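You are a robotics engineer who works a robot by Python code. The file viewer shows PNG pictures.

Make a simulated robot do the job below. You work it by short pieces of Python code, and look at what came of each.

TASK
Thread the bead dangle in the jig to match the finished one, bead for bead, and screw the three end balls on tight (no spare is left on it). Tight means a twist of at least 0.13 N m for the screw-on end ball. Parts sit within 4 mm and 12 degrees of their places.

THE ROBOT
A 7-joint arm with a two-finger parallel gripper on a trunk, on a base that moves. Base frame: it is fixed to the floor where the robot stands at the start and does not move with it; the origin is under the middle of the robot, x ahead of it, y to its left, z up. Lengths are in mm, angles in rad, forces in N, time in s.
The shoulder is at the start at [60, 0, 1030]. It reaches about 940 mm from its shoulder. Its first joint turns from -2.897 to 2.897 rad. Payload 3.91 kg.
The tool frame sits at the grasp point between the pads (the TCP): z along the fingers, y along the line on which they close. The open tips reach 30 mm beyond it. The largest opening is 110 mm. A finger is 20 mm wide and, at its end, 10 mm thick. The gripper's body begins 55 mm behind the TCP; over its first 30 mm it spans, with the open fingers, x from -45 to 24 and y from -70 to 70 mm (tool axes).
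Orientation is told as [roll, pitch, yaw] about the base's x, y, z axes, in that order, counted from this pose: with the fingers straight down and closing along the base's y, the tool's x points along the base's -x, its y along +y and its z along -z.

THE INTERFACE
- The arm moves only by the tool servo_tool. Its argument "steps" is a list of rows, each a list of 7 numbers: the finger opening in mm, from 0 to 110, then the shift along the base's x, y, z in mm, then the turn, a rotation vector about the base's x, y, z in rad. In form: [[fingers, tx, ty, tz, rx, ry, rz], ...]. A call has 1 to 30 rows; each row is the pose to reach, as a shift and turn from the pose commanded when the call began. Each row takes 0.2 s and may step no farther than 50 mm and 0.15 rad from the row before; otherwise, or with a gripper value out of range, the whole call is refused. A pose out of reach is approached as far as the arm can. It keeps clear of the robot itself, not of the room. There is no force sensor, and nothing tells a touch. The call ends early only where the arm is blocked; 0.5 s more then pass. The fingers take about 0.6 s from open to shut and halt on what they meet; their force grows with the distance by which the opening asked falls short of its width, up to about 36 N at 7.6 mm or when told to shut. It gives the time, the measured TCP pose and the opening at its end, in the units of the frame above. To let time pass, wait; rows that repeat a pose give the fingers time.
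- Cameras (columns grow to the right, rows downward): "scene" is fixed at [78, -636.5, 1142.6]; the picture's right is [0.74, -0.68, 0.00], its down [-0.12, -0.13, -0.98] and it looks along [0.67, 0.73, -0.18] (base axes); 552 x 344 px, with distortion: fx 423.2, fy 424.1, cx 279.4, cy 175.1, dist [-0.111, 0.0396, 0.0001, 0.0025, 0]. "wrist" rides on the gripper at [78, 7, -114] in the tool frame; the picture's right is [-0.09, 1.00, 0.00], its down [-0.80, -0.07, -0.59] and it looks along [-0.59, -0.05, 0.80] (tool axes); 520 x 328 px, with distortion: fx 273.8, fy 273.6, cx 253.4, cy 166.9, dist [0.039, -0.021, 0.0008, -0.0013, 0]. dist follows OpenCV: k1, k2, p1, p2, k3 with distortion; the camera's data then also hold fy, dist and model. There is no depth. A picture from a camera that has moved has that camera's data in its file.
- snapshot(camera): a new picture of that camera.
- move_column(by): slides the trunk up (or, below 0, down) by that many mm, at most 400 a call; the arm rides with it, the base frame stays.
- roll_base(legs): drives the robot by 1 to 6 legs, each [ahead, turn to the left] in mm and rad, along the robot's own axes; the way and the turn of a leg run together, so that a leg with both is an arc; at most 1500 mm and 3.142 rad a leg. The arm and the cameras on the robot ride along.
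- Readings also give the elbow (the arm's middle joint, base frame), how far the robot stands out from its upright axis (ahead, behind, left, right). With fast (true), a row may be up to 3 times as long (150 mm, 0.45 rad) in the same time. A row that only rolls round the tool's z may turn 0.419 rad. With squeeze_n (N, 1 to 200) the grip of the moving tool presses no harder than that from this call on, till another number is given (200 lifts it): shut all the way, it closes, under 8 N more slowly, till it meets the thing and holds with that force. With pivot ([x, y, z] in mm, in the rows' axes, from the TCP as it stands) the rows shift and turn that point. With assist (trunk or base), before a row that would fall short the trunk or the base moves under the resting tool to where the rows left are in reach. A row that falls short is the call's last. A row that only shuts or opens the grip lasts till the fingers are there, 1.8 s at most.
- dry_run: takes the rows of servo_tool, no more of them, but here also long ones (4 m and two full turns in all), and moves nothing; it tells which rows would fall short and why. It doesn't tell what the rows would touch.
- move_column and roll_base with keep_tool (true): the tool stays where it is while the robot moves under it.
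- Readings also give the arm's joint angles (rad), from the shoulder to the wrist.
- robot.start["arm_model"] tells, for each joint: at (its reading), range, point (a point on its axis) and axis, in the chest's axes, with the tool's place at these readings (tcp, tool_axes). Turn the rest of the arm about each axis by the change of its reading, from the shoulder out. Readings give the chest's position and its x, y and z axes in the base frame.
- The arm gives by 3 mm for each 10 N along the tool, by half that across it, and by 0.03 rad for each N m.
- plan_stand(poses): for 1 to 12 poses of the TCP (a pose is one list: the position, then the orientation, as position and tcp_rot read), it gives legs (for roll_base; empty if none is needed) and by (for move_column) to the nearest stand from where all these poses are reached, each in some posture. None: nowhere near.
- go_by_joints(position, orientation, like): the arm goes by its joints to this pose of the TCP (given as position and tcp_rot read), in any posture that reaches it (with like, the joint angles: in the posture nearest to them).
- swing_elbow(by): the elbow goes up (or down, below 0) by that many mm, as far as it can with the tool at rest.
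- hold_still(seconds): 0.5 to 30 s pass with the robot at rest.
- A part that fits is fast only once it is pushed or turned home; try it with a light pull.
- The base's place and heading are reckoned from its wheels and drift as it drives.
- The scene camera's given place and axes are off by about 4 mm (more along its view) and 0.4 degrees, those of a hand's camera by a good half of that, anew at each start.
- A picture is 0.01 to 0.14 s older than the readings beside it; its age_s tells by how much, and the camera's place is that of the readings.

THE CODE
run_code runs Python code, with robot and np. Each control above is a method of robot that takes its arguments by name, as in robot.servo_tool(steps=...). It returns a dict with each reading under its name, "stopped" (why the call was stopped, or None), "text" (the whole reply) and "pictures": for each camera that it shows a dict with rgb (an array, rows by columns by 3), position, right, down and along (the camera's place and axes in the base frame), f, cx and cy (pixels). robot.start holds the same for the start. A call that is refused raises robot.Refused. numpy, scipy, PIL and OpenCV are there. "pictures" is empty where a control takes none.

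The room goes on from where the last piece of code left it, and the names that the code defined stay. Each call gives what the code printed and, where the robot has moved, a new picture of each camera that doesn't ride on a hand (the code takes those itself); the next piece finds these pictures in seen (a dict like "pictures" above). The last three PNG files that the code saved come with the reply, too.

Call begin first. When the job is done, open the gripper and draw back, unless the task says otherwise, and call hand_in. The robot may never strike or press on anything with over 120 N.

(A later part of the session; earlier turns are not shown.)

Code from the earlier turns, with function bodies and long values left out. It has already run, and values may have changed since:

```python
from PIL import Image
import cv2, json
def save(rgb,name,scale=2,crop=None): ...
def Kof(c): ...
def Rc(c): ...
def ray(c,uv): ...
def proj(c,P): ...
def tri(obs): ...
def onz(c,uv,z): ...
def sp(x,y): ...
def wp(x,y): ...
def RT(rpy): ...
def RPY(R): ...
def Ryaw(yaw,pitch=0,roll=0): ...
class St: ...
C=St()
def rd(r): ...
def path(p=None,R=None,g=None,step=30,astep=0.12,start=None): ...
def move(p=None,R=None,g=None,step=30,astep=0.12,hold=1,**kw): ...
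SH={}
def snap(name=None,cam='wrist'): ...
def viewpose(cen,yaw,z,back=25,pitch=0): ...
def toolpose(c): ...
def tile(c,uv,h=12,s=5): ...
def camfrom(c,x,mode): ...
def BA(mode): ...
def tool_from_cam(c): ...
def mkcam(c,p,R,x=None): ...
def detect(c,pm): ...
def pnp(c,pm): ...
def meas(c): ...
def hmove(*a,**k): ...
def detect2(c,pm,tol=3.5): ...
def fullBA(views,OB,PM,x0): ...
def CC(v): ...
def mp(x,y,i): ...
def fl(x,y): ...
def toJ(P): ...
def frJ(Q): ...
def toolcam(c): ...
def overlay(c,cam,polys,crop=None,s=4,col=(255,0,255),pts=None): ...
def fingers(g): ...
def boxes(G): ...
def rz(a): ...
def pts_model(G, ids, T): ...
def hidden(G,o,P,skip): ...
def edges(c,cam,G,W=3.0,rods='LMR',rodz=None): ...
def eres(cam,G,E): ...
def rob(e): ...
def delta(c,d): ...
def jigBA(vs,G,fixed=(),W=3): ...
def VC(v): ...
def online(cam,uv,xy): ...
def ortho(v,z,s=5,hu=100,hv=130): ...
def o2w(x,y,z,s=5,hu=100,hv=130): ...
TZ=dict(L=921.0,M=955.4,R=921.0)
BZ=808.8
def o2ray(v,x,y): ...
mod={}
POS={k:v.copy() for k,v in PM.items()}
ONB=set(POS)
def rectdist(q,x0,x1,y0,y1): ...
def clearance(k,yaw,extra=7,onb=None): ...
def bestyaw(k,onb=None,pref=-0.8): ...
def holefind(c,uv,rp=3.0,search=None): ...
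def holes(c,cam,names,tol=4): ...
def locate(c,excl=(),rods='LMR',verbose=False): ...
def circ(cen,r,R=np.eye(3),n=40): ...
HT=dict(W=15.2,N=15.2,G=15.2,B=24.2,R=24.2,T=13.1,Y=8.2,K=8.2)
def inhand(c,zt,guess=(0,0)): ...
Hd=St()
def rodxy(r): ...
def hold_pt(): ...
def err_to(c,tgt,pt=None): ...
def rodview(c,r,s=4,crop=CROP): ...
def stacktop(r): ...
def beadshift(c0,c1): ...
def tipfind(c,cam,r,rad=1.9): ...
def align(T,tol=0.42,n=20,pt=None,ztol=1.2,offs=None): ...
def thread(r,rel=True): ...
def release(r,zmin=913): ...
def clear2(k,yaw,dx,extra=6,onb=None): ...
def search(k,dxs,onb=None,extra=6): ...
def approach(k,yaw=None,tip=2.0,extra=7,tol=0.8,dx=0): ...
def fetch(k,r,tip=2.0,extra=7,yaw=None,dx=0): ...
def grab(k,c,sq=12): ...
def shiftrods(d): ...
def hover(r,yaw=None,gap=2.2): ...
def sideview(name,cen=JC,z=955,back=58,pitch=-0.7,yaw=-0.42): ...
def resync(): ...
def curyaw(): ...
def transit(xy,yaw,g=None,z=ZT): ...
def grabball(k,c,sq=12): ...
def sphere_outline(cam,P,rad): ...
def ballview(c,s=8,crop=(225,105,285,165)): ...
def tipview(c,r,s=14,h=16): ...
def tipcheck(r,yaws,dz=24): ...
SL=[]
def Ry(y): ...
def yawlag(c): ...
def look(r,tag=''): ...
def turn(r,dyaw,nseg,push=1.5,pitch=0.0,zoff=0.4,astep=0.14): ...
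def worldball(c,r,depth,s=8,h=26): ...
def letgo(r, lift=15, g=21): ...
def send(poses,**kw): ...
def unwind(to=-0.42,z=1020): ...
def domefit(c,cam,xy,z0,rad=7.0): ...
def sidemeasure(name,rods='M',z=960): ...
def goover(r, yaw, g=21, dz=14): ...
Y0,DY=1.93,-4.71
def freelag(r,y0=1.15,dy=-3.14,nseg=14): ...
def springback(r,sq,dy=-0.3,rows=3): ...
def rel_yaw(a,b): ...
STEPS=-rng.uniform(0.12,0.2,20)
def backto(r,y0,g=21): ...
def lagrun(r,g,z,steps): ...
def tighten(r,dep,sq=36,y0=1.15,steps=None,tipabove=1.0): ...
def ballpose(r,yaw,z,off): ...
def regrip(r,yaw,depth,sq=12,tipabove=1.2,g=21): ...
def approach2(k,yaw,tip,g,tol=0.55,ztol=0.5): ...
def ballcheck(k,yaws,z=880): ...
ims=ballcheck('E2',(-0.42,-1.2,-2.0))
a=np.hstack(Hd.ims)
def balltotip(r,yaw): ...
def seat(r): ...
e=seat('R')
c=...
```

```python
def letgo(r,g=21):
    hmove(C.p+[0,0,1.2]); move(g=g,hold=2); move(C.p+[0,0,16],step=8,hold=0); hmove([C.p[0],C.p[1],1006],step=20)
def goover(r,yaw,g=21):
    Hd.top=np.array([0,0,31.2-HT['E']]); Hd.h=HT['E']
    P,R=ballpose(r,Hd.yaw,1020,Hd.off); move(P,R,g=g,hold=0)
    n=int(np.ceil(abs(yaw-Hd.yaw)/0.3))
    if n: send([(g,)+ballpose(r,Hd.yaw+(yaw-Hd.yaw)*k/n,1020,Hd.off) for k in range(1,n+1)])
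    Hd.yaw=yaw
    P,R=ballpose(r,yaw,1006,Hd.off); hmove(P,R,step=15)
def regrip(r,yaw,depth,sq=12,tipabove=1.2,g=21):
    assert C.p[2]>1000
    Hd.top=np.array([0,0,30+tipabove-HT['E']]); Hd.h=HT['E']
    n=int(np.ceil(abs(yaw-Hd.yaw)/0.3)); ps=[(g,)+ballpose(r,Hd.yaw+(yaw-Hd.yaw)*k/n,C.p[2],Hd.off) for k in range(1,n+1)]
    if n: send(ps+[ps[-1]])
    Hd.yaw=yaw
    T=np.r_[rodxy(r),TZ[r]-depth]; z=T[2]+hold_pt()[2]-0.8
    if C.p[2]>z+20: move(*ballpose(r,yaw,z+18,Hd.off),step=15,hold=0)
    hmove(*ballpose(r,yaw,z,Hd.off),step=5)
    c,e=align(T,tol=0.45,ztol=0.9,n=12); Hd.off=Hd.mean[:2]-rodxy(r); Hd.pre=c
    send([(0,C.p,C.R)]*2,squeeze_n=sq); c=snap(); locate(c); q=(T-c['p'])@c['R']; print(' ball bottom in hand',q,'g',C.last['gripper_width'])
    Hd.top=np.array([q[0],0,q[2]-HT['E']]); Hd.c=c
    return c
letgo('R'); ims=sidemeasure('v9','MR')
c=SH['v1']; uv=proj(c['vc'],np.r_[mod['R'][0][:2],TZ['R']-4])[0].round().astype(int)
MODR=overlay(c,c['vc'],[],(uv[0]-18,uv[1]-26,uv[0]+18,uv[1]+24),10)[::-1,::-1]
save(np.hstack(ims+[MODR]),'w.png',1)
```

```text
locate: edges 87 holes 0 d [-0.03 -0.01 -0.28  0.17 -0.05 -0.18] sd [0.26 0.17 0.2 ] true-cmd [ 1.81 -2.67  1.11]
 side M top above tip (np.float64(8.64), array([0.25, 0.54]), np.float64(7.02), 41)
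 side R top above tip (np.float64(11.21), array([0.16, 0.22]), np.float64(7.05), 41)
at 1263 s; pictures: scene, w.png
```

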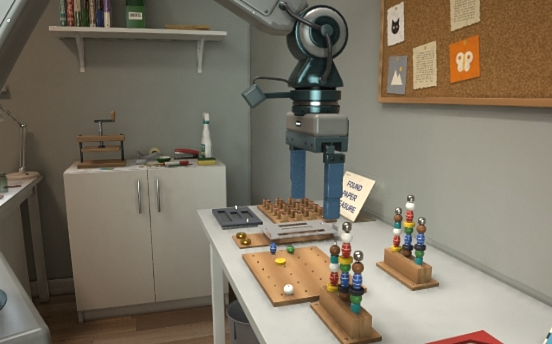

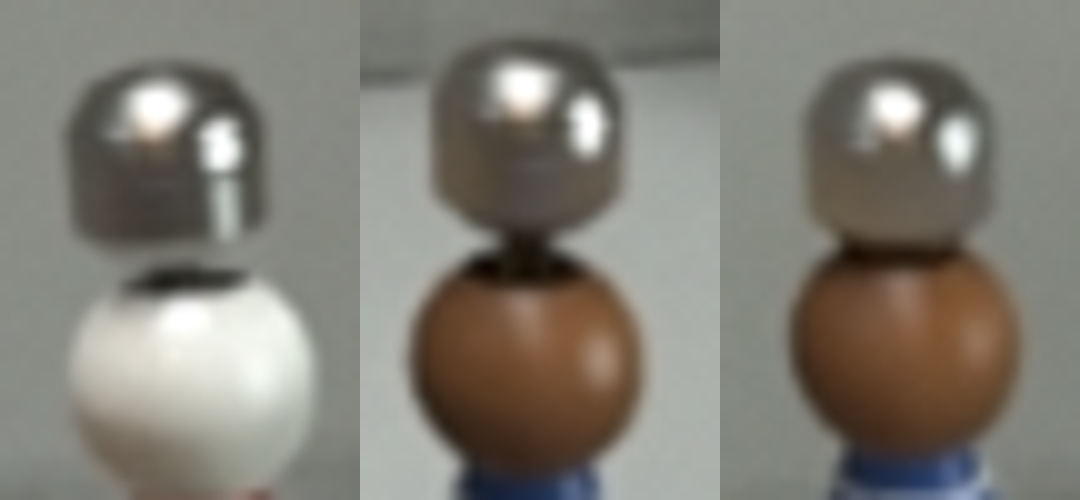

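```python
shiftrods([0.12,0.25])
goover('R',Y0); dep=2.9
for sk in range(4):
    regrip('R',Y0,dep); c=turn('R',DY,5,pitch=0.7,push=1.0,zoff=0.7); dep+=0.52; letgo('R')
ims=sidemeasure('v10','MR'); save(np.hstack(ims+[MODR]),'w.png',1)
```

```text
align [0.56, 0.61, 0.69, 1.6, 0.7, 0.51] final [ 0.45 -0.25  0.08] cmd-mean [-0.09 -0.25 -0.25]
 ball bottom in hand [ 0.16 -0.04 31.62] g 13.3
 yaw 0.99 turned 4.87 lat [1.01 0.  ] depth 2.96 true-cmd [-0.31 -0.85  1.74] lag 4.3 g 13.3 n 100
 yaw 0.05 turned 5.81 lat [ 0.03 -0.22] depth 3.29 true-cmd [ 0.4  -0.62  1.48] lag -0.6 g 13.3 n 120
 yaw -0.90 turned 6.76 lat [-0.39  0.03] depth 3.47 true-cmd [ 0.79 -0.8   1.63] lag -2.0 g 13.1 n 69
 yaw -1.84 turned 7.70 lat [-0.63 -0.01] depth 3.74 true-cmd [ 1.12 -0.84  1.53] lag 2.9 g 13.1 n 48
 yaw -2.78 turned 8.64 lat [-0.03  0.12] depth 3.37 true-cmd [ 0.7  -0.86  2.17] lag 1.9 g 13.1 n 46
  align [0.72, 1.68, 0.33] final [-0.32 -0.07 -0.72] cmd-mean [0.11 0.02 0.24]
 ball bottom in hand [-0.22  0.5  31.97] g 13.3
 yaw 0.99 turned 9.58 lat [1.02 0.32] depth 3.20 true-cmd [-0.06 -0.76  2.03] lag 1.8 g 13.3 n 100
 yaw 0.05 turned 10.52 lat [-0.54  0.18] depth 3.67 true-cmd [ 1.15 -0.71  1.33] lag 0.4 g 13.3 n 121
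 yaw -0.90 turned 11.47 lat [-0.4   0.53] depth 4.18 true-cmd [ 1.28 -1.    1.3 ] lag -2.8 g 13.3 n 70
 yaw -1.84 turned 12.41 lat [0.54 0.33] depth 4.33 true-cmd [ 0.44 -1.    1.65] lag -1.6 g 13.3 n 53
 yaw -2.78 turned 13.35 lat [0.49 0.47] depth 4.65 true-cmd [ 0.25 -1.41  1.49] lag 3.5 g 13.3 n 46
  align [1.0, 0.3] final [0.16 0.25 0.69] cmd-mean [-0.08 -0.13 -0.35]
 ball bottom in hand [-0.39 -0.3  30.34] g 13.4
 yaw 0.99 turned 14.29 lat [ 0.52 -0.16] depth 3.60 true-cmd [ 0.61 -0.39  2.14] lag 4.2 g 13.4 n 100
 yaw 0.05 turned 15.23 lat [-0.12  0.73] depth 4.31 true-cmd [ 1.02 -1.12  1.09] lag 4.0 g 13.4 n 120
 yaw -0.90 turned 16.18 lat [-0.3   0.34] depth 4.65 true-cmd [ 1.24 -0.99  1.46] lag 3.6 g 13.4 n 77
 yaw -1.84 turned 17.12 lat [-0.15  0.44] depth 4.45 true-cmd [ 1.32 -1.18  2.01] lag 2.3 g 13.4 n 36
 yaw -2.78 turned 18.06 lat [1.34 0.16] depth 5.09 true-cmd [-0.25 -1.17  1.17] lag -2.1 g 13.4 n 53
  align [0.45, 0.55, 1.46, 0.64, 0.33] final [ 0.27 -0.18 -0.15] cmd-mean [-0.36 -0.08 -0.54]
 ball bottom in hand [ 0.15 -0.26 31.35] g 13.2
 yaw 0.99 turned 19.00 lat [ 0.95 -0.05] depth 4.65 true-cmd [-0.1  -0.56  1.61] lag 0.0 g 13.2 n 100
 yaw 0.05 turned 19.94 lat [-0.15 -0.3 ] depth 4.80 true-cmd [ 0.58 -0.16  1.66] lag 2.4 g 13.2 n 120
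 yaw -0.90 turned 20.89 lat [0.11 0.7 ] depth 5.23 true-cmd [ 0.53 -1.11  1.37] lag 1.0 g 13.2 n 71
 yaw -1.84 turned 21.83 lat [-0.38 -0.31] depth 5.53 true-cmd [ 0.94 -0.2   1.5 ] lag 4.2 g 13.2 n 49
 yaw -2.78 turned 22.77 lat [-0.51  0.21] depth 5.26 true-cmd [ 1.15 -0.82  2.08] lag 5.0 g 13.2 n 46
  locate: edges 90 holes 0 d [ 0.39  0.4   0.11  0.31 -0.25  0.04] sd [0.25 0.17 0.2 ] true-cmd [1.01 1.18 0.51]
 side M top above tip (np.float64(8.55), array([0.16, 0.33]), np.float64(7.02), 41)
 side R top above tip (np.float64(8.97), array([0.01, 0.01]), np.float64(7.08), 41)
at 1365 s; pictures: scene, w.png
```

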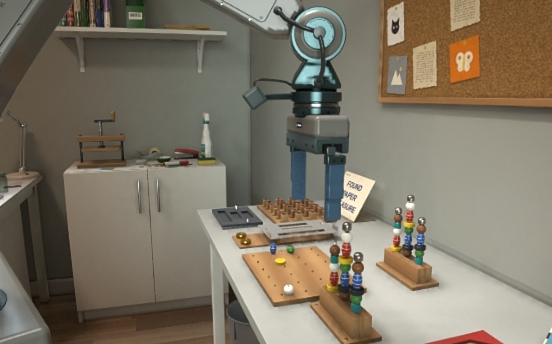

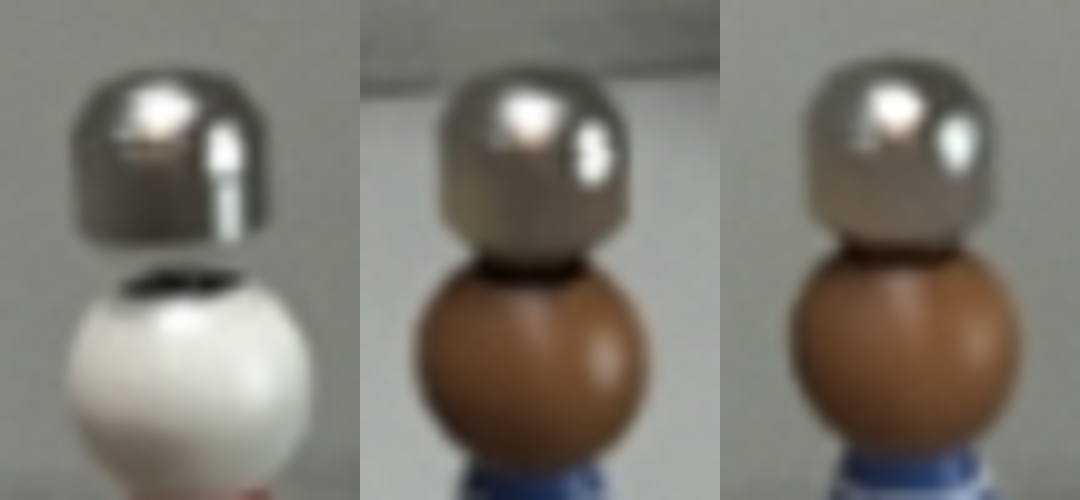

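```python
goover('R',Y0)
regrip('R',Y0,5.1); c=turn('R',DY,10,pitch=0.5,push=0.7,zoff=0.7); letgo('R')
def tighten(r,dep,sq=36,y0=1.15,steps=None,tipabove=1.0):
    steps=STEPS if steps is None else steps
    backto(r,y0); f1=lagrun(r,21,C.p[2],steps)
    regrip(r,y0,dep,sq=sq,tipabove=tipabove); t=lagrun(r,0,Hd.mean[2]-0.5,steps)
    move(g=21,hold=2); move(C.p+[0,0,16],step=8,hold=0); hmove([C.p[0],C.p[1],1006],step=20)
    backto(r,y0); f2=lagrun(r,21,C.p[2],steps)
    print(' torque about',round((t-(f1+f2)/2)/30,3),'Nm')
tighten('R',5.5)
ims=sidemeasure('v11','MR'); save(np.hstack(ims+[MODR]),'w.png',1)
```

```text
align [1.47, 0.04] final [ 0.02 -0.03 -0.  ] cmd-mean [-0.01  0.02  0.  ]
 ball bottom in hand [-0.07  0.12 30.98] g 12.9
 yaw 1.46 turned 23.24 lat [-0.27  0.54] depth 4.71 true-cmd [ 0.04 -0.29  1.83] lag -0.4 g 12.9 n 93
 yaw 0.99 turned 23.71 lat [-0.21  0.53] depth 4.70 true-cmd [ 0.05 -0.43  1.45] lag 4.2 g 12.9 n 101
 yaw 0.52 turned 24.18 lat [-0.38  0.26] depth 4.55 true-cmd [ 0.44 -0.28  1.58] lag 7.0 g 12.9 n 123
 yaw 0.05 turned 24.65 lat [-0.56  0.27] depth 5.05 true-cmd [ 0.64 -0.46  0.94] lag 3.4 g 12.9 n 122
 yaw -0.42 turned 25.13 lat [-1.34  0.5 ] depth 4.87 true-cmd [ 1.72 -0.75  1.61] lag 4.1 g 13.6 n 120
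 yaw -0.90 turned 25.60 lat [0.29 1.12] depth 5.40 true-cmd [ 0.57 -1.68  0.91] lag 2.8 g 13.2 n 70
 yaw -1.37 turned 26.07 lat [-0.65  0.88] depth 4.88 true-cmd [ 1.32 -1.89  1.95] lag 3.9 g 13.5 n 43
 yaw -1.84 turned 26.54 lat [0.47 0.54] depth 5.51 true-cmd [ 0.43 -1.84  0.81] lag -0.4 g 13.3 n 45
 yaw -2.31 turned 27.01 lat [-0.61 -0.45] depth 5.90 true-cmd [ 1.44 -1.06  1.05] lag 1.7 g 13.7 n 30
 yaw -2.78 turned 27.48 lat [0.15 0.38] depth 6.24 true-cmd [ 0.96 -1.77  1.1 ] lag 4.9 g 13.7 n 36
 free [ 3.  2.  6.  6.  6.  4.  2.  3.  0.  3. -2.  2.  5.  0.  2.  4.  7.  2. -1.  3.] mean 2.86 +- 0.56
  align [1.43, 0.87, 1.01, 1.11, 0.14] final [ 0.06 -0.13 -0.3 ] cmd-mean [-0.01  0.03  0.06]
 ball bottom in hand [ 0.11 -0.17 31.24] g 12.7
 grip [ 6. 12.  4.  5.  6. 11. 10. 10.  1.  9. 14. 12. 12.  7.  0. 10. 13.  9.  8.  2.] mean 8.19 +- 0.89
   g [12.7, 12.8, 12.8, 12.7, 12.6, 12.9, 13.0, 13.0, 12.9, 12.6, 12.7, 12.8, 12.8, 12.7, 12.5, 12.9, 12.9, 13.0, 12.9, 12.7] 
   lat max 1.6 depth [5.4 5.5 5.4 5.4 5.2 5.8 5.8 5.7 5.2 5.4 6.1 6.2 5.7 5.5 5.  5.5 5.8 5.  5.8 6.4]
 free [-2.  4. -1.  2.  1.  2. -0.  5.  5.  3. -2.  1.  1.  3.  5.  6.  5.  2.  4. -1.] mean 2.26 +- 0.54
 torque about 0.188 Nm
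  locate: edges 88 holes 0 d [ 0.01 -0.54  0.15 -0.17 -0.05 -0.15] sd [0.25 0.17 0.2 ] true-cmd [1.14 1.67 3.72]
 side M top above tip (np.float64(8.5), array([-0.08, -0.16]), np.float64(7.01), 41)
 side R top above tip (np.float64(8.48), array([-0.35, -0.45]), np.float64(7.35), 40)
at 1467 s; pictures: scene, w.png
```

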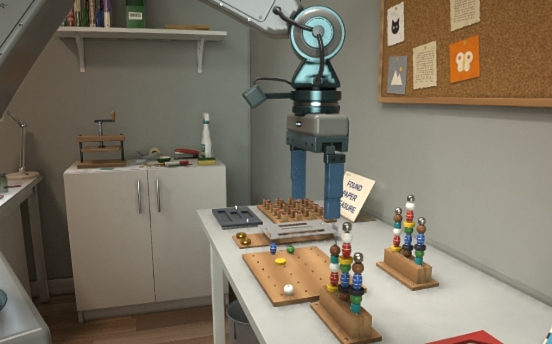

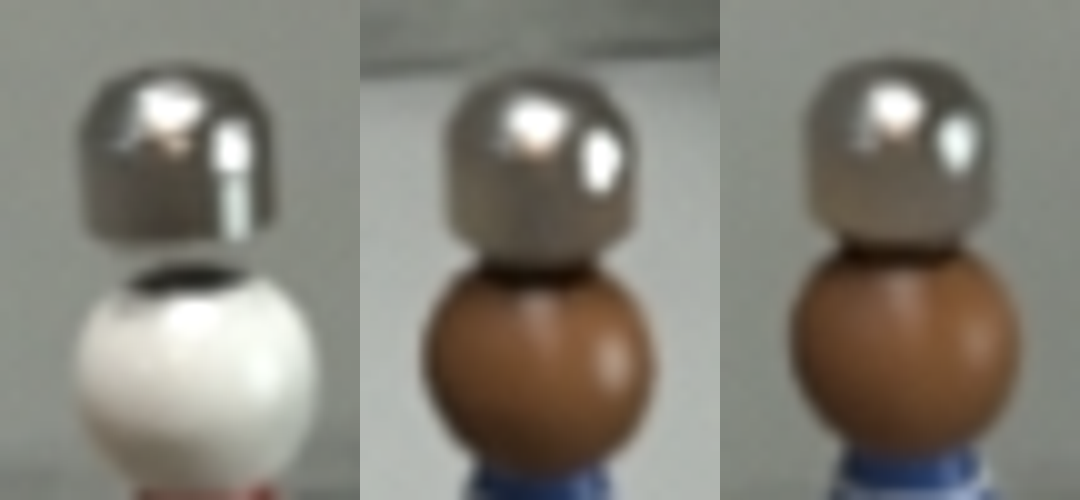

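```python
shiftrods([-0.15,-0.3])
c,e=approach2('E3',-0.77,1.7,22,ztol=0.6); grabball('E3',c); a=np.hstack(Hd.ims); save(a,'w.png',1)
assert 12.8<Hd.g<14.3
ims=tipcheck('L',(-2.0,-0.42,1.15),dz=62); ims.append(cv2.resize(ballview(snap()),(448,448)))
save(np.hstack(ims),'w2.png',0.8)
```

```text
E3 [86.93  4.2  15.8  36.64]
 approach [[0.7, 1.2, -0.8], [-0.4, -0.6, 0.2], [-0.3, 0.9, 1.1], [-0.7, -0.7, -1.1], [-1.1, -0.3, 0.8], [0.6, -0.8, -1.0], [0.6, -0.8, -1.0], [0.3, -0.4, 0.8], [0.3, -0.4, 0.8], [0.5, -1.0, -0.9], [0.3, 0.6, -0.4]]
 top before [ 0.2   0.65 18.1 ] closed [ 0.34  0.51 17.84] g 13.3
  locate: edges 87 holes 0 d [ 0.72 -0.09 -0.04 -0.08 -0.46  0.07] sd [0.18 0.18 0.38] true-cmd [ 0.06 -0.29  0.13]
  locate: edges 157 holes 1 d [ 0.61 -0.29 -0.46 -0.47 -0.18 -0.33] sd [0.16 0.17 0.27] true-cmd [ 0.69 -0.62  0.13]
  locate: edges 131 holes 1 d [ 0.03 -0.3  -0.22 -0.17  0.08  0.09] sd [0.17 0.19 0.29] true-cmd [ 1.43 -0.57  0.8 ]
at 1496 s; pictures: scene, w.png, w2.png
```

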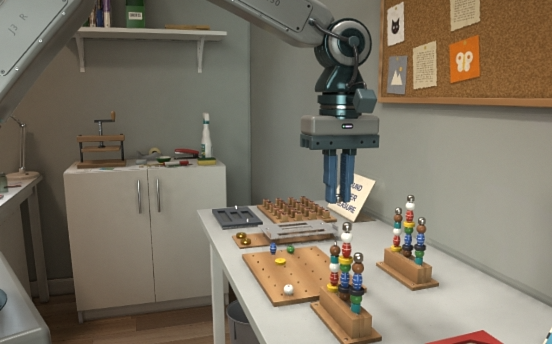

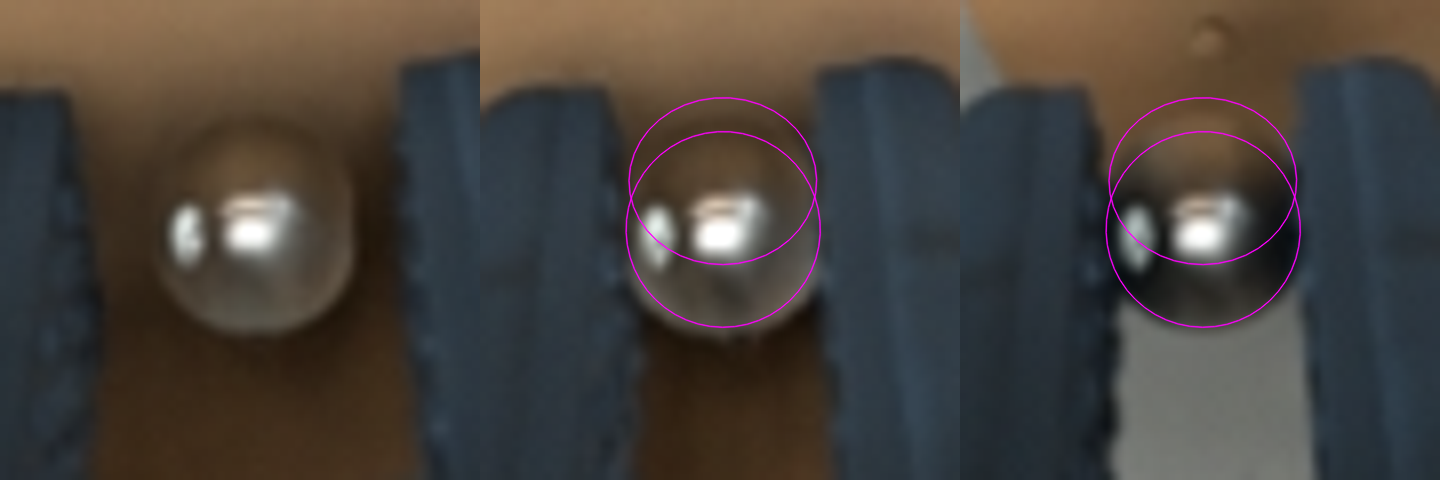

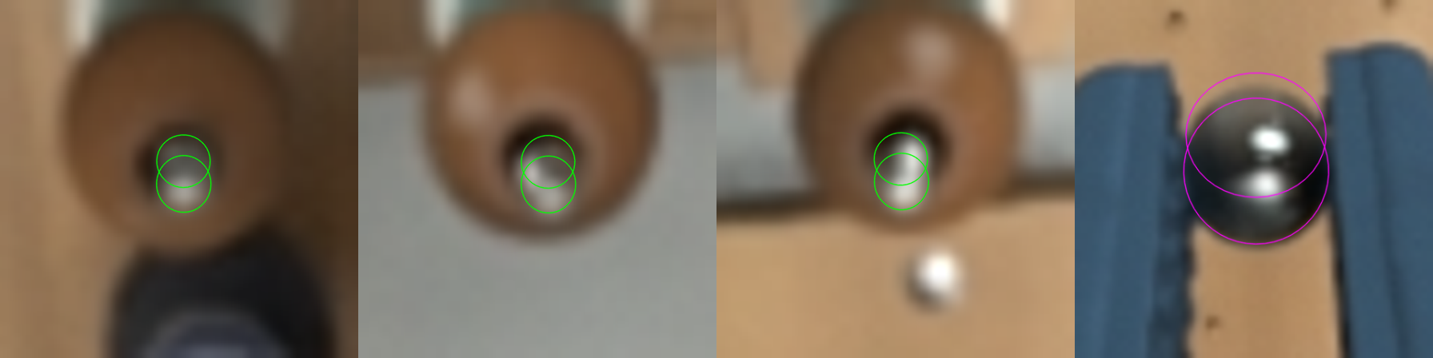

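```python
Hd.top[0]=0.1
im=balltotip('L',1.15)
e=seat('L')
assert e[2]>1.3
c=turn('L',-3.93,6,pitch=0.7,push=1.5); save(np.hstack([im,cv2.resize(ballview(c),(448,448))]),'w2.png',1)
assert SL[-1][2][2]>2.2
letgo('L'); ims=sidemeasure('v12','LMR'); save(np.hstack(ims),'w.png',1)
```

```text
align [0.74, 0.75, 0.28] final [-0.18  0.21 -0.76] cmd-mean [ 0.31 -0.11  0.24]
0 cmd dz -1.2 err/depth [ 0.17  0.09 -0.58] true-cmd [ 0.68 -0.29  0.17] shift (array([0., 0.]), 1.0) 13.3
1 cmd dz -2.4 err/depth [ 0.07  0.01 -0.41] true-cmd [ 0.78 -0.21  1.19] shift (array([0., 0.]), 1.0) 13.3
2 cmd dz -3.6 err/depth [-0.14 -0.22  1.11] true-cmd [1.02 0.05 0.88] shift (array([0., 0.]), 1.0) 13.3
3 cmd dz -4.8 err/depth [0.27 0.32 2.46] true-cmd [ 0.57 -0.52  0.72] shift (array([0., 0.]), 1.0) 13.3
4 cmd dz -6.0 err/depth [-0.03 -0.01  2.92] true-cmd [ 0.87 -0.18  1.46] shift (array([0., 0.]), 1.0) 13.3
5 cmd dz -7.2 err/depth [-0.45 -0.17  3.18] true-cmd [1.27 0.03 2.41] shift (array([0., 0.]), 1.0) 13.3
6 cmd dz -8.4 err/depth [-0.17 -0.28  3.24] true-cmd [0.98 0.13 3.55] shift (array([0., 0.]), 1.0) 13.3
 yaw 0.49 turned 0.66 lat [ 0.26 -0.13] depth 3.42 true-cmd [0.54 0.04 1.79] lag 1.5 g 13.2 n 110
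 yaw -0.16 turned 1.31 lat [-0.96  0.58] depth 3.95 true-cmd [ 1.72 -0.83  1.45] lag 0.9 g 13.2 n 144
 yaw -0.82 turned 1.97 lat [ 0.13 -0.02] depth 3.65 true-cmd [ 0.82 -0.25  2.27] lag 1.8 g 12.9 n 132
 yaw -1.47 turned 2.62 lat [ 0.43 -0.04] depth 3.01 true-cmd [ 0.45 -0.27  2.61] lag -2.8 g 12.9 n 100
 yaw -2.12 turned 3.28 lat [-0.1   0.44] depth 3.89 true-cmd [ 1.   -0.85  1.1 ] lag 1.4 g 12.9 n 85
 yaw -2.78 turned 3.93 lat [ 0.75 -0.17] depth 3.85 true-cmd [ 0.03 -0.32  2.  ] lag 5.5 g 13.0 n 88
  locate: edges 91 holes 0 d [ 0.39  1.01  0.01  0.64 -0.3   0.11] sd [0.25 0.17 0.2 ] true-cmd [-2.49  0.15  2.44]
 side L top above tip (np.float64(11.06), array([-0.07, -0.28]), np.float64(6.98), 24)
 side M top above tip (np.float64(8.5), array([-0.05, -0.1 ]), np.float64(7.03), 41)
 side R top above tip (np.float64(8.58), array([-0.28, -0.37]), np.float64(7.13), 41)
at 1531 s; pictures: scene, w2.png, w.png
```

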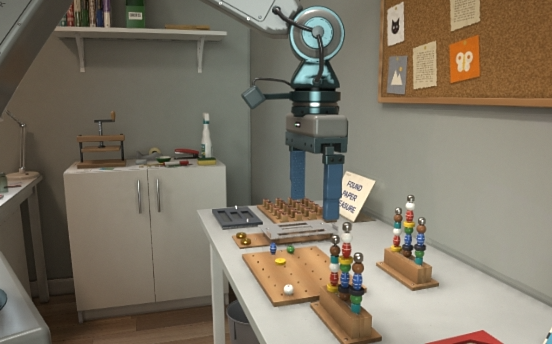

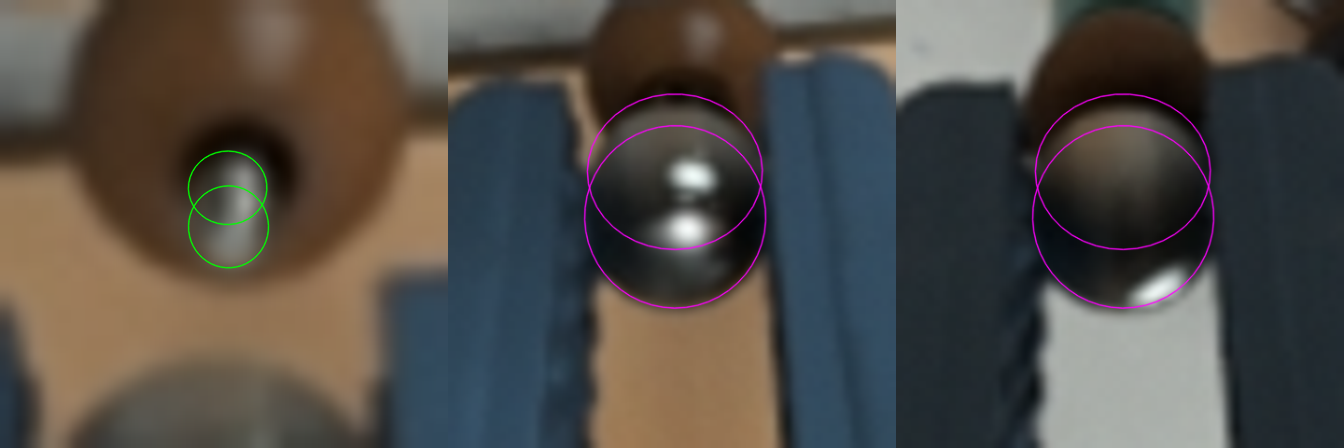

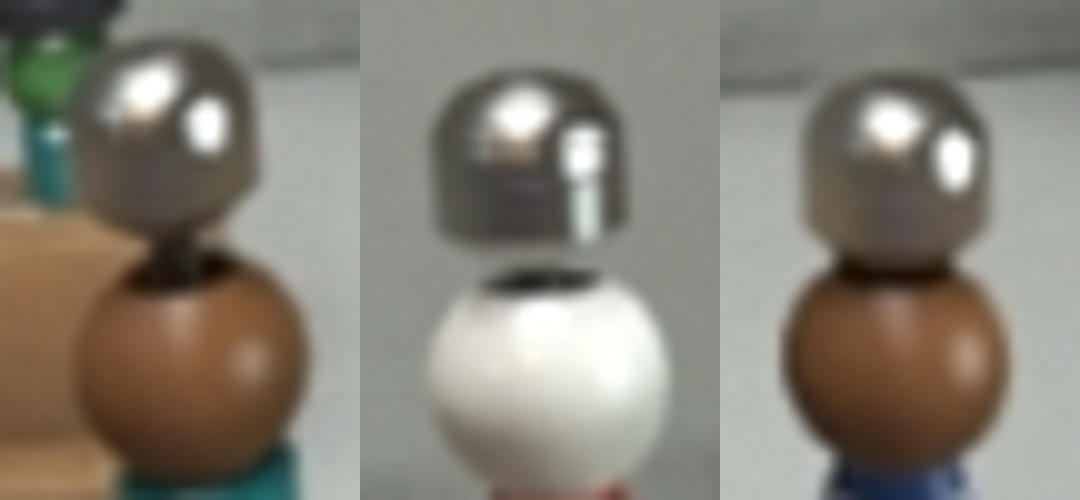

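```python
shiftrods([-0.08,-0.2])
goover('L',Y0); dep=3.0
for sk in range(4):
    regrip('L',Y0,dep); c=turn('L',DY,5,pitch=0.7,push=1.0,zoff=0.7); dep+=0.52; letgo('L')
ims=sidemeasure('v13','LMR'); save(np.hstack(ims),'w.png',1)
```

```text
align [0.75, 0.08] final [-0.07 -0.05  0.3 ] cmd-mean [ 0.03  0.03 -0.15]
 ball bottom in hand [ 0.15  0.15 30.62] g 13.0
 yaw 0.99 turned 4.87 lat [0.08 0.27] depth 3.13 true-cmd [ 0.93 -0.1   1.68] lag -2.1 g 13.0 n 101
 yaw 0.05 turned 5.81 lat [0.28 0.06] depth 3.23 true-cmd [0.6  0.01 1.7 ] lag 4.0 g 13.0 n 136
 yaw -0.90 turned 6.76 lat [-0.8   0.12] depth 3.52 true-cmd [1.58 0.02 1.51] lag 3.5 g 13.0 n 126
 yaw -1.84 turned 7.70 lat [ 0.15 -0.8 ] depth 3.41 true-cmd [1.07 0.89 1.92] lag -3.2 g 13.0 n 86
 yaw -2.78 turned 8.64 lat [-0.48  0.28] depth 3.30 true-cmd [ 1.66 -0.12  1.91] lag 1.4 g 13.0 n 77
  align [1.47, 0.6, 1.0, 0.69, 0.54, 1.26, 1.27, 0.51, 0.55, 0.59, 1.58, 0.57] final [-0.56 -0.07  0.03] cmd-mean [ 0.03  0.32 -0.29]
 ball bottom in hand [-0.2   0.66 31.15] g 13.2
 yaw 0.99 turned 9.58 lat [-0.11  0.19] depth 3.70 true-cmd [0.79 0.01 1.63] lag -4.3 g 13.2 n 102
 yaw 0.05 turned 10.52 lat [-0.16  0.2 ] depth 4.21 true-cmd [0.89 0.04 1.29] lag -0.1 g 13.2 n 136
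 yaw -0.90 turned 11.47 lat [-0.39  0.08] depth 4.03 true-cmd [ 1.17 -0.16  1.98] lag 0.9 g 13.2 n 128
 yaw -1.84 turned 12.41 lat [ 0.49 -0.26] depth 4.27 true-cmd [0.46 0.19 1.56] lag 0.3 g 13.2 n 87
 yaw -2.78 turned 13.35 lat [-0.16  0.33] depth 4.74 true-cmd [ 1.09 -0.21  1.34] lag -0.2 g 13.2 n 84
  align [2.18, 0.33] final [-0.32 -0.08 -0.05] cmd-mean [0.16 0.04 0.03]
 ball bottom in hand [-0.1   0.21 32.18] g 13.4
 yaw 0.99 turned 14.29 lat [-0.98 -0.18] depth 4.07 true-cmd [-0.14  0.78  1.77] lag 0.3 g 13.4 n 101
 yaw 0.05 turned 15.23 lat [-1.51  0.39] depth 4.20 true-cmd [0.76 0.17 1.68] lag 3.7 g 13.4 n 134
 yaw -0.90 turned 16.18 lat [-1.4   0.75] depth 4.33 true-cmd [ 1.23 -0.23  1.67] lag 3.7 g 13.2 n 125
 yaw -1.84 turned 17.12 lat [-0.7   0.07] depth 5.01 true-cmd [1.08 0.11 1.13] lag -0.7 g 13.2 n 91
 yaw -2.78 turned 18.06 lat [-0.01  0.05] depth 5.01 true-cmd [0.78 0.33 1.8 ] lag 1.9 g 13.2 n 81
  align [0.91, 0.18, 1.02, 0.25] final [-0.2  -0.15 -0.61] cmd-mean [0.05 0.04 0.15]
 ball bottom in hand [-0.07 -0.04 31.69] g 13.4
 yaw 0.99 turned 19.00 lat [-0.74  0.55] depth 4.80 true-cmd [ 0.63 -0.17  1.56] lag 2.4 g 13.4 n 101
 yaw 0.05 turned 19.94 lat [-1.34  0.83] depth 4.68 true-cmd [ 1.7  -0.57  1.93] lag 2.5 g 13.4 n 134
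 yaw -0.90 turned 20.89 lat [-0.69  0.23] depth 5.43 true-cmd [ 1.46 -0.27  1.05] lag 0.7 g 13.4 n 123
 yaw -1.84 turned 21.83 lat [ 0.13 -0.6 ] depth 4.68 true-cmd [0.83 0.44 2.56] lag 6.1 g 13.4 n 85
 yaw -2.78 turned 22.77 lat [-0.11  0.01] depth 5.12 true-cmd [1.   0.05 1.36] lag 4.3 g 13.4 n 81
  locate: edges 89 holes 0 d [ 0.16 -0.77  0.2  -0.43  0.04 -0.08] sd [0.25 0.18 0.2 ] true-cmd [1.29 0.59 1.24]
 side L top above tip (np.float64(8.77), array([0.02, 0.07]), np.float64(6.98), 25)
 side M top above tip (np.float64(8.6), array([0.03, 0.06]), np.float64(7.06), 41)
 side R top above tip (np.float64(8.58), array([-0.22, -0.28]), np.float64(7.19), 41)
at 1634 s; pictures: scene, w.png
```

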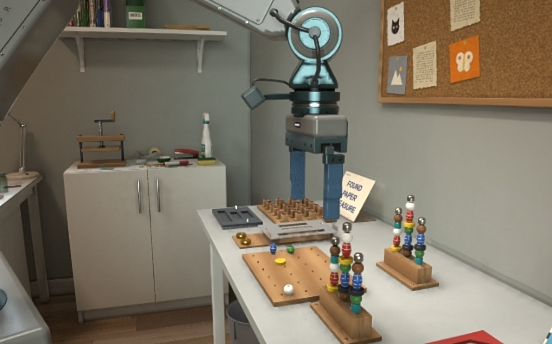

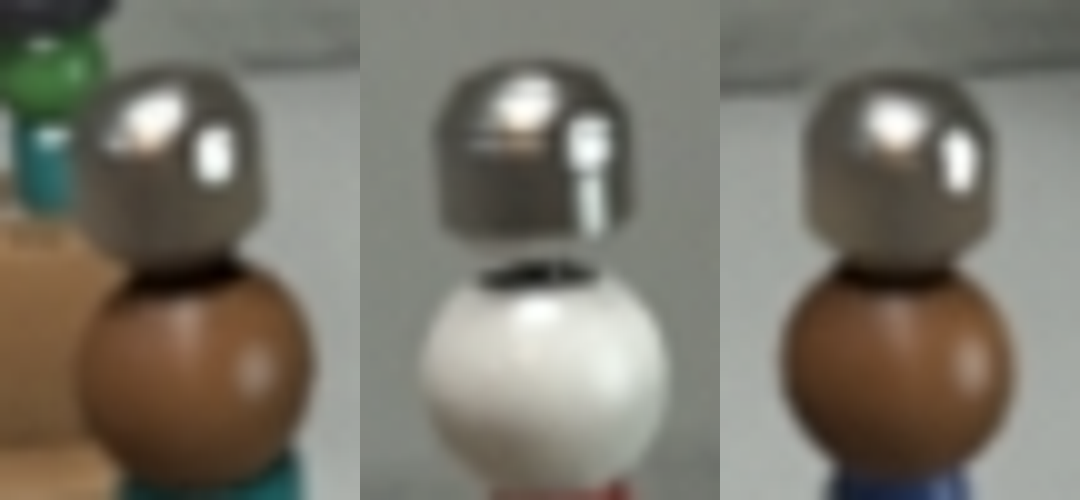

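```python
goover('L',Y0)
regrip('L',Y0,5.2); c=turn('L',DY,10,pitch=0.5,push=0.7,zoff=0.7); letgo('L')
tighten('L',5.5)
ims=sidemeasure('v14','LMR'); save(np.hstack(ims),'w.png',1)
```

```text
align [0.85, 0.7, 0.41] final [-0.05  0.4  -0.2 ] cmd-mean [ 0.02 -0.28  0.06]
 ball bottom in hand [-0.39 -0.01 31.28] g 13.3
 yaw 1.46 turned 23.24 lat [0.09 0.08] depth 5.22 true-cmd [1.29 0.57 1.42] lag 1.5 g 13.3 n 96
 yaw 0.99 turned 23.71 lat [0.37 0.41] depth 4.70 true-cmd [1.06 0.41 1.96] lag 1.5 g 13.3 n 101
 yaw 0.52 turned 24.18 lat [0.44 0.79] depth 4.48 true-cmd [ 0.83 -0.22  1.65] lag 6.4 g 13.3 n 120
 yaw 0.05 turned 24.65 lat [-0.21 -0.24] depth 4.99 true-cmd [1.3  0.45 0.93] lag 2.5 g 13.3 n 135
 yaw -0.42 turned 25.13 lat [ 0.18 -0.61] depth 4.82 true-cmd [0.9  0.86 1.61] lag 7.2 g 13.4 n 152
 yaw -0.90 turned 25.60 lat [-0.54  0.7 ] depth 5.07 true-cmd [ 1.61 -0.16  1.19] lag 5.0 g 13.3 n 125
 yaw -1.37 turned 26.07 lat [0.26 0.66] depth 5.81 true-cmd [ 1.06 -0.37  0.7 ] lag 6.1 g 13.8 n 92
 yaw -1.84 turned 26.54 lat [0.6  0.28] depth 5.42 true-cmd [ 0.54 -0.33  1.83] lag 5.4 g 13.3 n 91
 yaw -2.31 turned 27.01 lat [ 1.18 -0.65] depth 6.45 true-cmd [-0.35  0.59  0.4 ] lag 1.5 g 13.4 n 103
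 yaw -2.78 turned 27.48 lat [ 0.04 -0.09] depth 6.76 true-cmd [0.37 0.31 1.14] lag 5.6 g 13.3 n 82
 free [-0.  8.  0.  4.  2.  3. -1.  5. -1.  2.  5.  2.  3.  2.  5.  5.  2.  0.  3.  7.] mean 2.92 +- 0.55
  align [1.21, 0.77, 0.2] final [-0.19  0.06 -0.86] cmd-mean [ 0.06 -0.02  0.29]
 ball bottom in hand [ 0.08  0.31 31.77] g 12.8
 grip [ 6. 11.  7.  6.  9. 11.  9. 14.  7.  7. 13.  8.  9.  5.  9. 11. 13.  7.  2.  2.] mean 8.4 +- 0.76
   g [12.8, 12.8, 13.0, 12.9, 12.9, 12.6, 12.9, 12.9, 12.8, 12.8, 12.9, 13.0, 13.1, 12.9, 12.9, 12.6, 12.9, 12.9, 12.8, 12.6] 
   lat max 1.3 depth [5.8 5.7 6.  5.6 6.1 5.9 6.  6.  5.8 5.3 5.5 5.1 5.7 5.8 5.5 6.4 6.1 6.  6.5 6.2]
 free [ 2.  5.  6.  1.  0.  2. -1.  9. -1.  2. -0.  2.  3.  3.  6. -1.  0. -0.  4. -1.] mean 2.1 +- 0.65
 torque about 0.196 Nm
  locate: edges 92 holes 0 d [ 0.15  0.56 -0.2   0.42 -0.12  0.1 ] sd [0.25 0.17 0.2 ] true-cmd [-1.88  0.08  0.8 ]
 side L top above tip (np.float64(8.6), array([-0.02, -0.08]), np.float64(6.98), 23)
 side M top above tip (np.float64(8.6), array([0.06, 0.12]), np.float64(7.03), 41)
 side R top above tip (np.float64(8.75), array([-0.19, -0.25]), np.float64(7.13), 41)
at 1735 s; pictures: scene, w.png
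```

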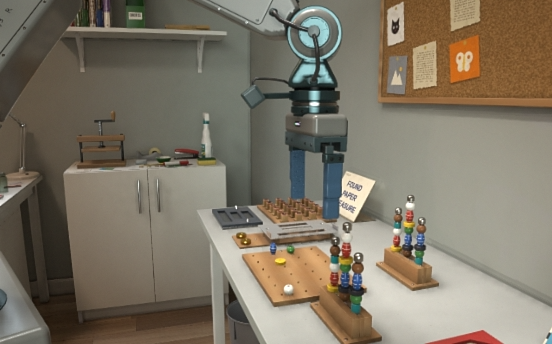

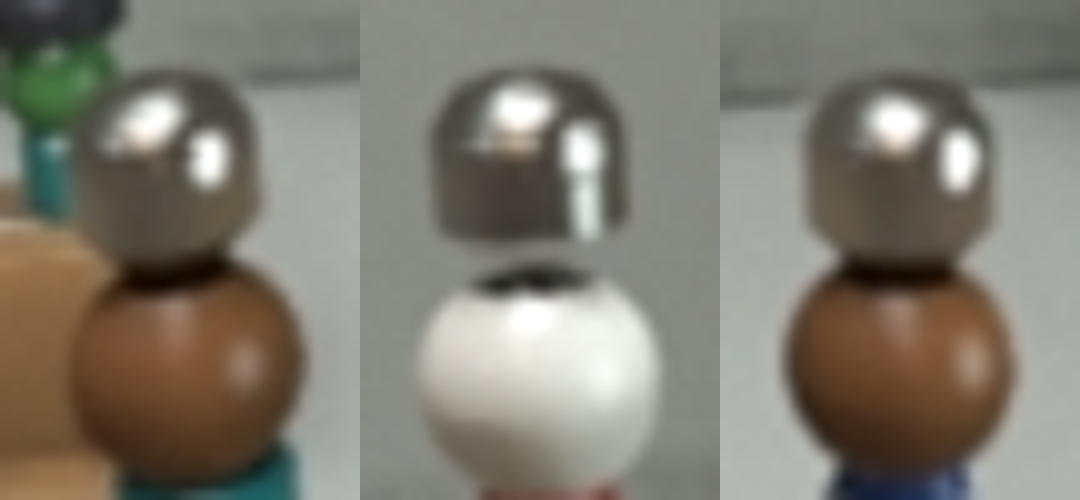

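```python
goover('M',1.15)
tighten('M',5.5)
ims=sidemeasure('v15','LMR',z=962)
def crop(v): return np.array(Image.fromarray(SH[v]['rgb'][::-1,::-1].astype(np.uint8)).crop((188,140,343,328)).resize((697,846),Image.BICUBIC))
save(np.hstack([crop('v15'),crop('v1')]),'w.png',1)
move([560,-150,1030],Ryaw(-0.42),g=110); r=hmove([590,-50,1030]); c=snap(); locate(c,verbose=True)
for k,u in c['H']: print(k,'moved',(onz(c['vc'],u,POS[k][2])-POS[k])[:2])
save(c['rgb'],'w2.png',2.5)
```

```text
free [ 2.  4.  0.  4.  9.  4. -0.  7. -1. -2. -2.  3.  6. -0.  6.  6.  4.  1.  3.  4.] mean 2.79 +- 0.71
  align [0.81, 0.26] final [ 0.15 -0.21 -0.49] cmd-mean [-0.07  0.11  0.25]
 ball bottom in hand [ 0.04 -0.26 31.48] g 12.8
 grip [ 7. 10.  2. 13. 11.  6.  7.  7.  6.  6.  8.  6.  9.  6.  6.  6.  4.  6. 11.  5.] mean 7.14 +- 0.58
   g [13.1, 13.1, 13.0, 12.8, 12.8, 12.9, 12.8, 12.6, 12.6, 12.8, 12.9, 12.8, 12.7, 12.7, 13.1, 13.2, 13.1, 12.9, 13.0, 13.1] 
   lat max 1.5 depth [5.1 5.3 5.3 5.2 5.7 5.9 5.9 5.9 6.1 5.7 6.  5.7 5.9 5.2 6.2 6.2 5.6 5.6 6.  6.4]
 free [ 3. -1.  3.  6.  4.  2.  6. -0.  3.  1. -2.  1.  4. -2.  5.  3. -0.  1. -0.  5.] mean 2.06 +- 0.55
 torque about 0.157 Nm
  locate: edges 88 holes 0 d [ 0.03 -0.04 -0.26 -0.    0.09  0.03] sd [0.26 0.17 0.21] true-cmd [-0.16  0.77  3.29]
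 side L top above tip (np.float64(8.43), array([-0.03, -0.11]), np.float64(6.98), 25)
 side M top above tip (np.float64(8.7), array([0.05, 0.1 ]), np.float64(7.03), 41)
 side R top above tip (np.float64(8.63), array([-0.21, -0.27]), np.float64(7.25), 35)
  locate: edges 233 holes 4 d [ 0.12  0.01 -0.35  0.1  -0.09  0.12] sd [0.16 0.17 0.17] true-cmd [0.92 0.77 0.54]
W1 moved [-0.15  0.09]
G1 moved [-0.09 -0.03]
B2 moved [ 0.34 -0.12]
Y1 moved [ 0.28 -0.06]
at 1810 s; pictures: scene, w.png, w2.png
```

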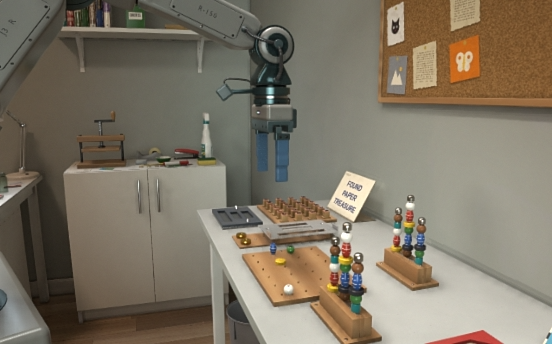

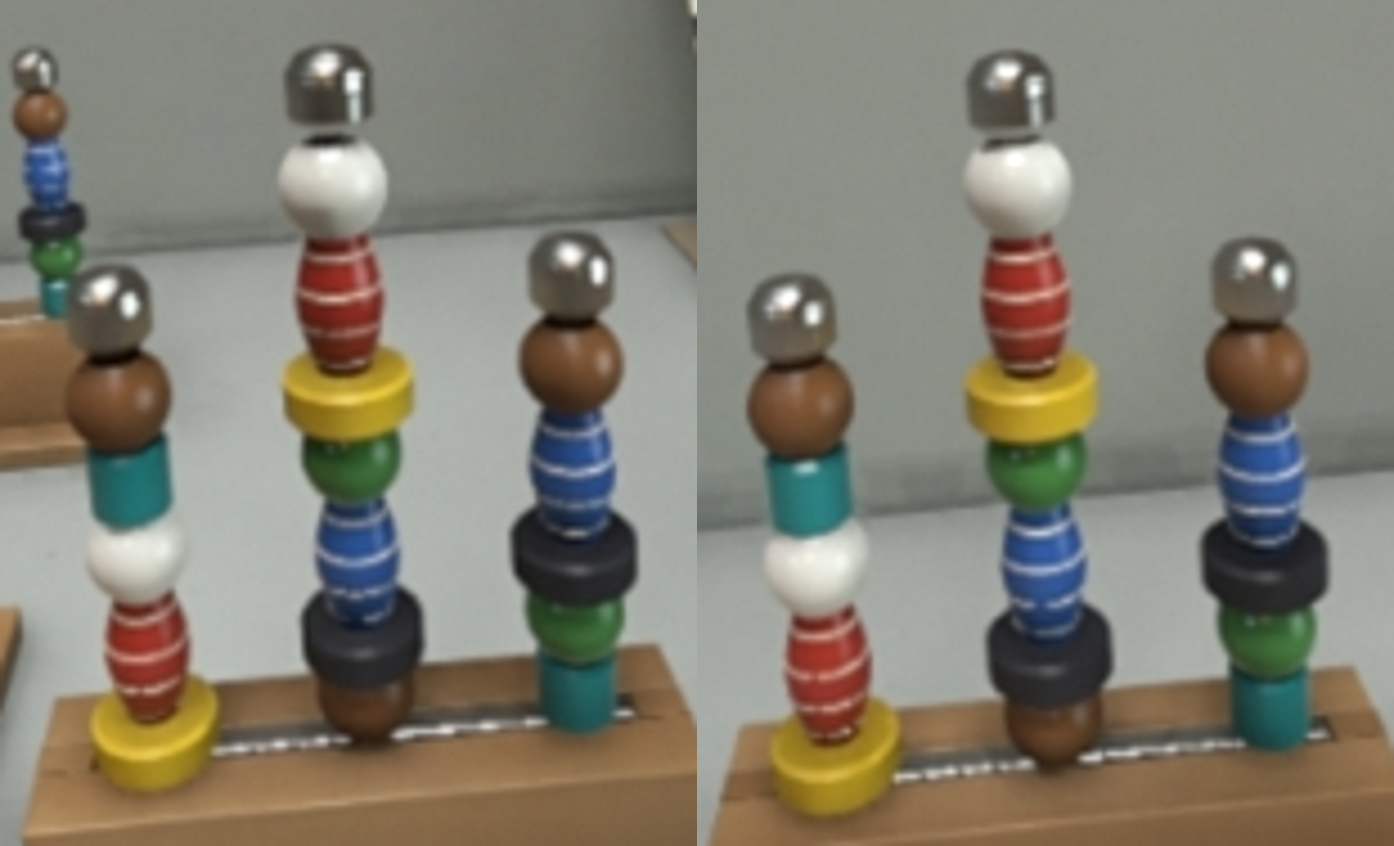

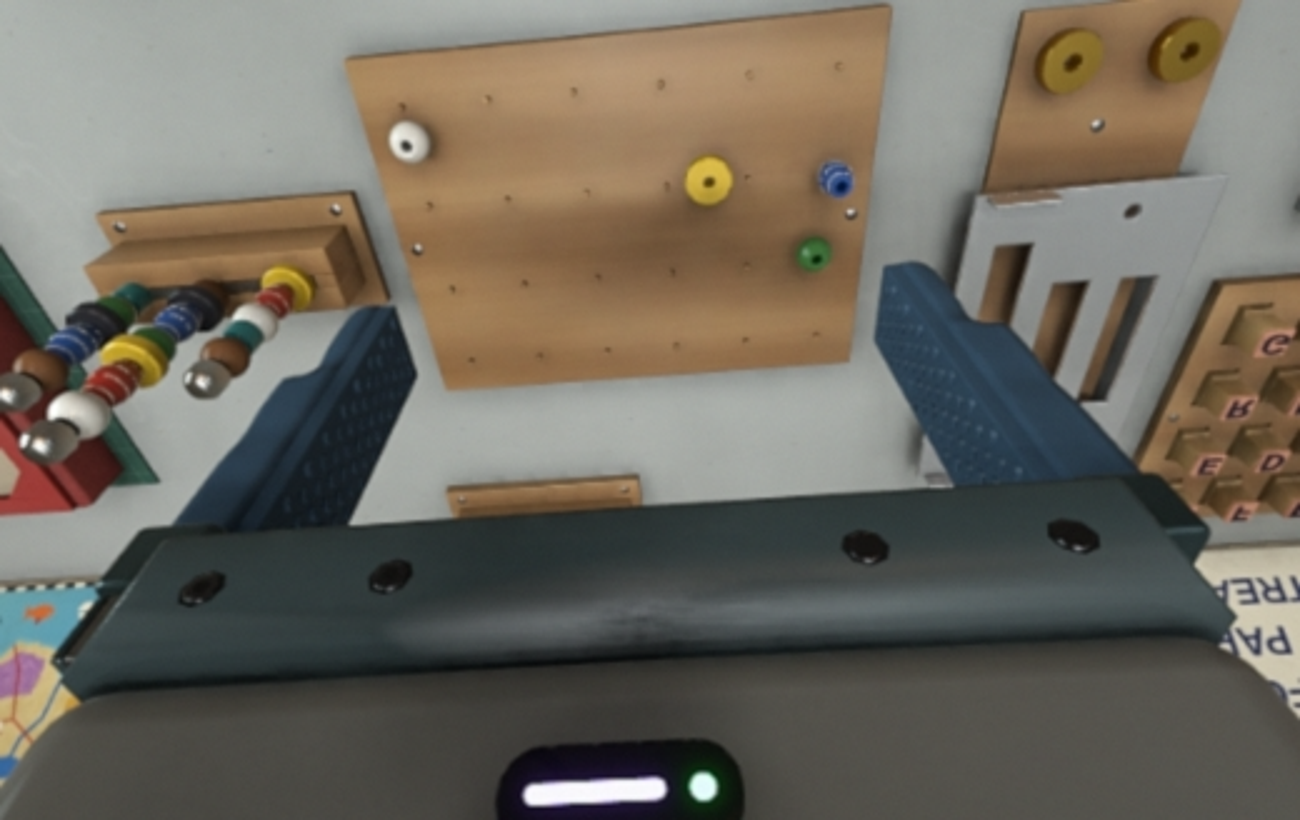

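```python
r=hmove([478,43,1083],Ryaw(0),g=110); print(rd(r))
sc=snap(cam='scene'); save(sc['rgb'],'w.png',5,(200,160,460,344))
```

```text
t=1812.2 p=[ 478.    41.9 1084.6] rot=[-0.001, 0.004, 0.002] g=109.9 stop=None
at 1812 s; pictures: scene, w.png
```

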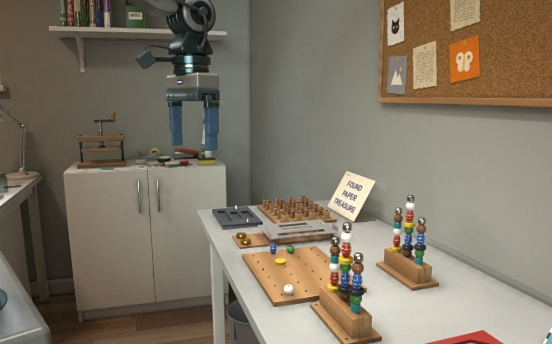

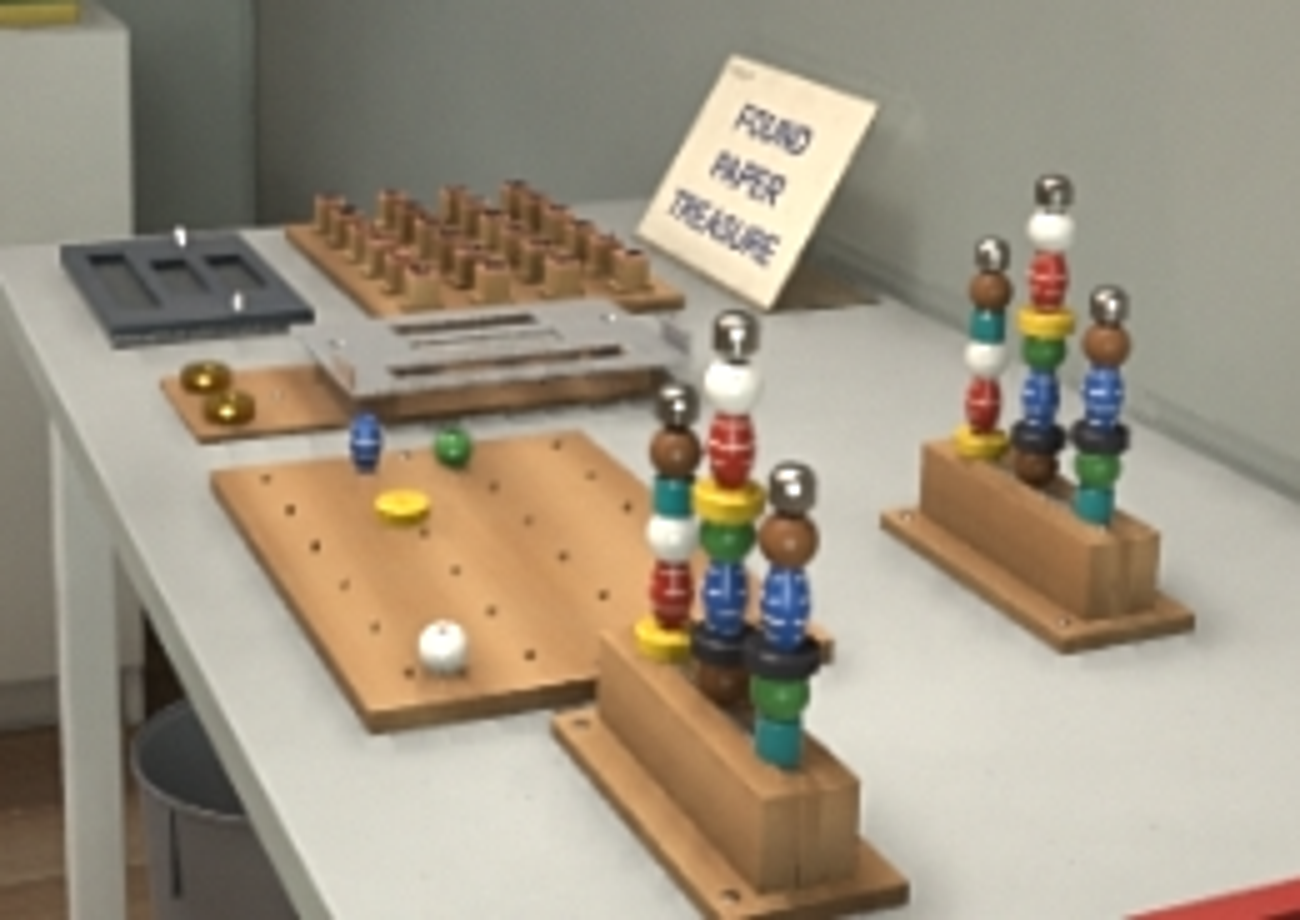

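Request:
hand_in()

```text
Handed in.
```

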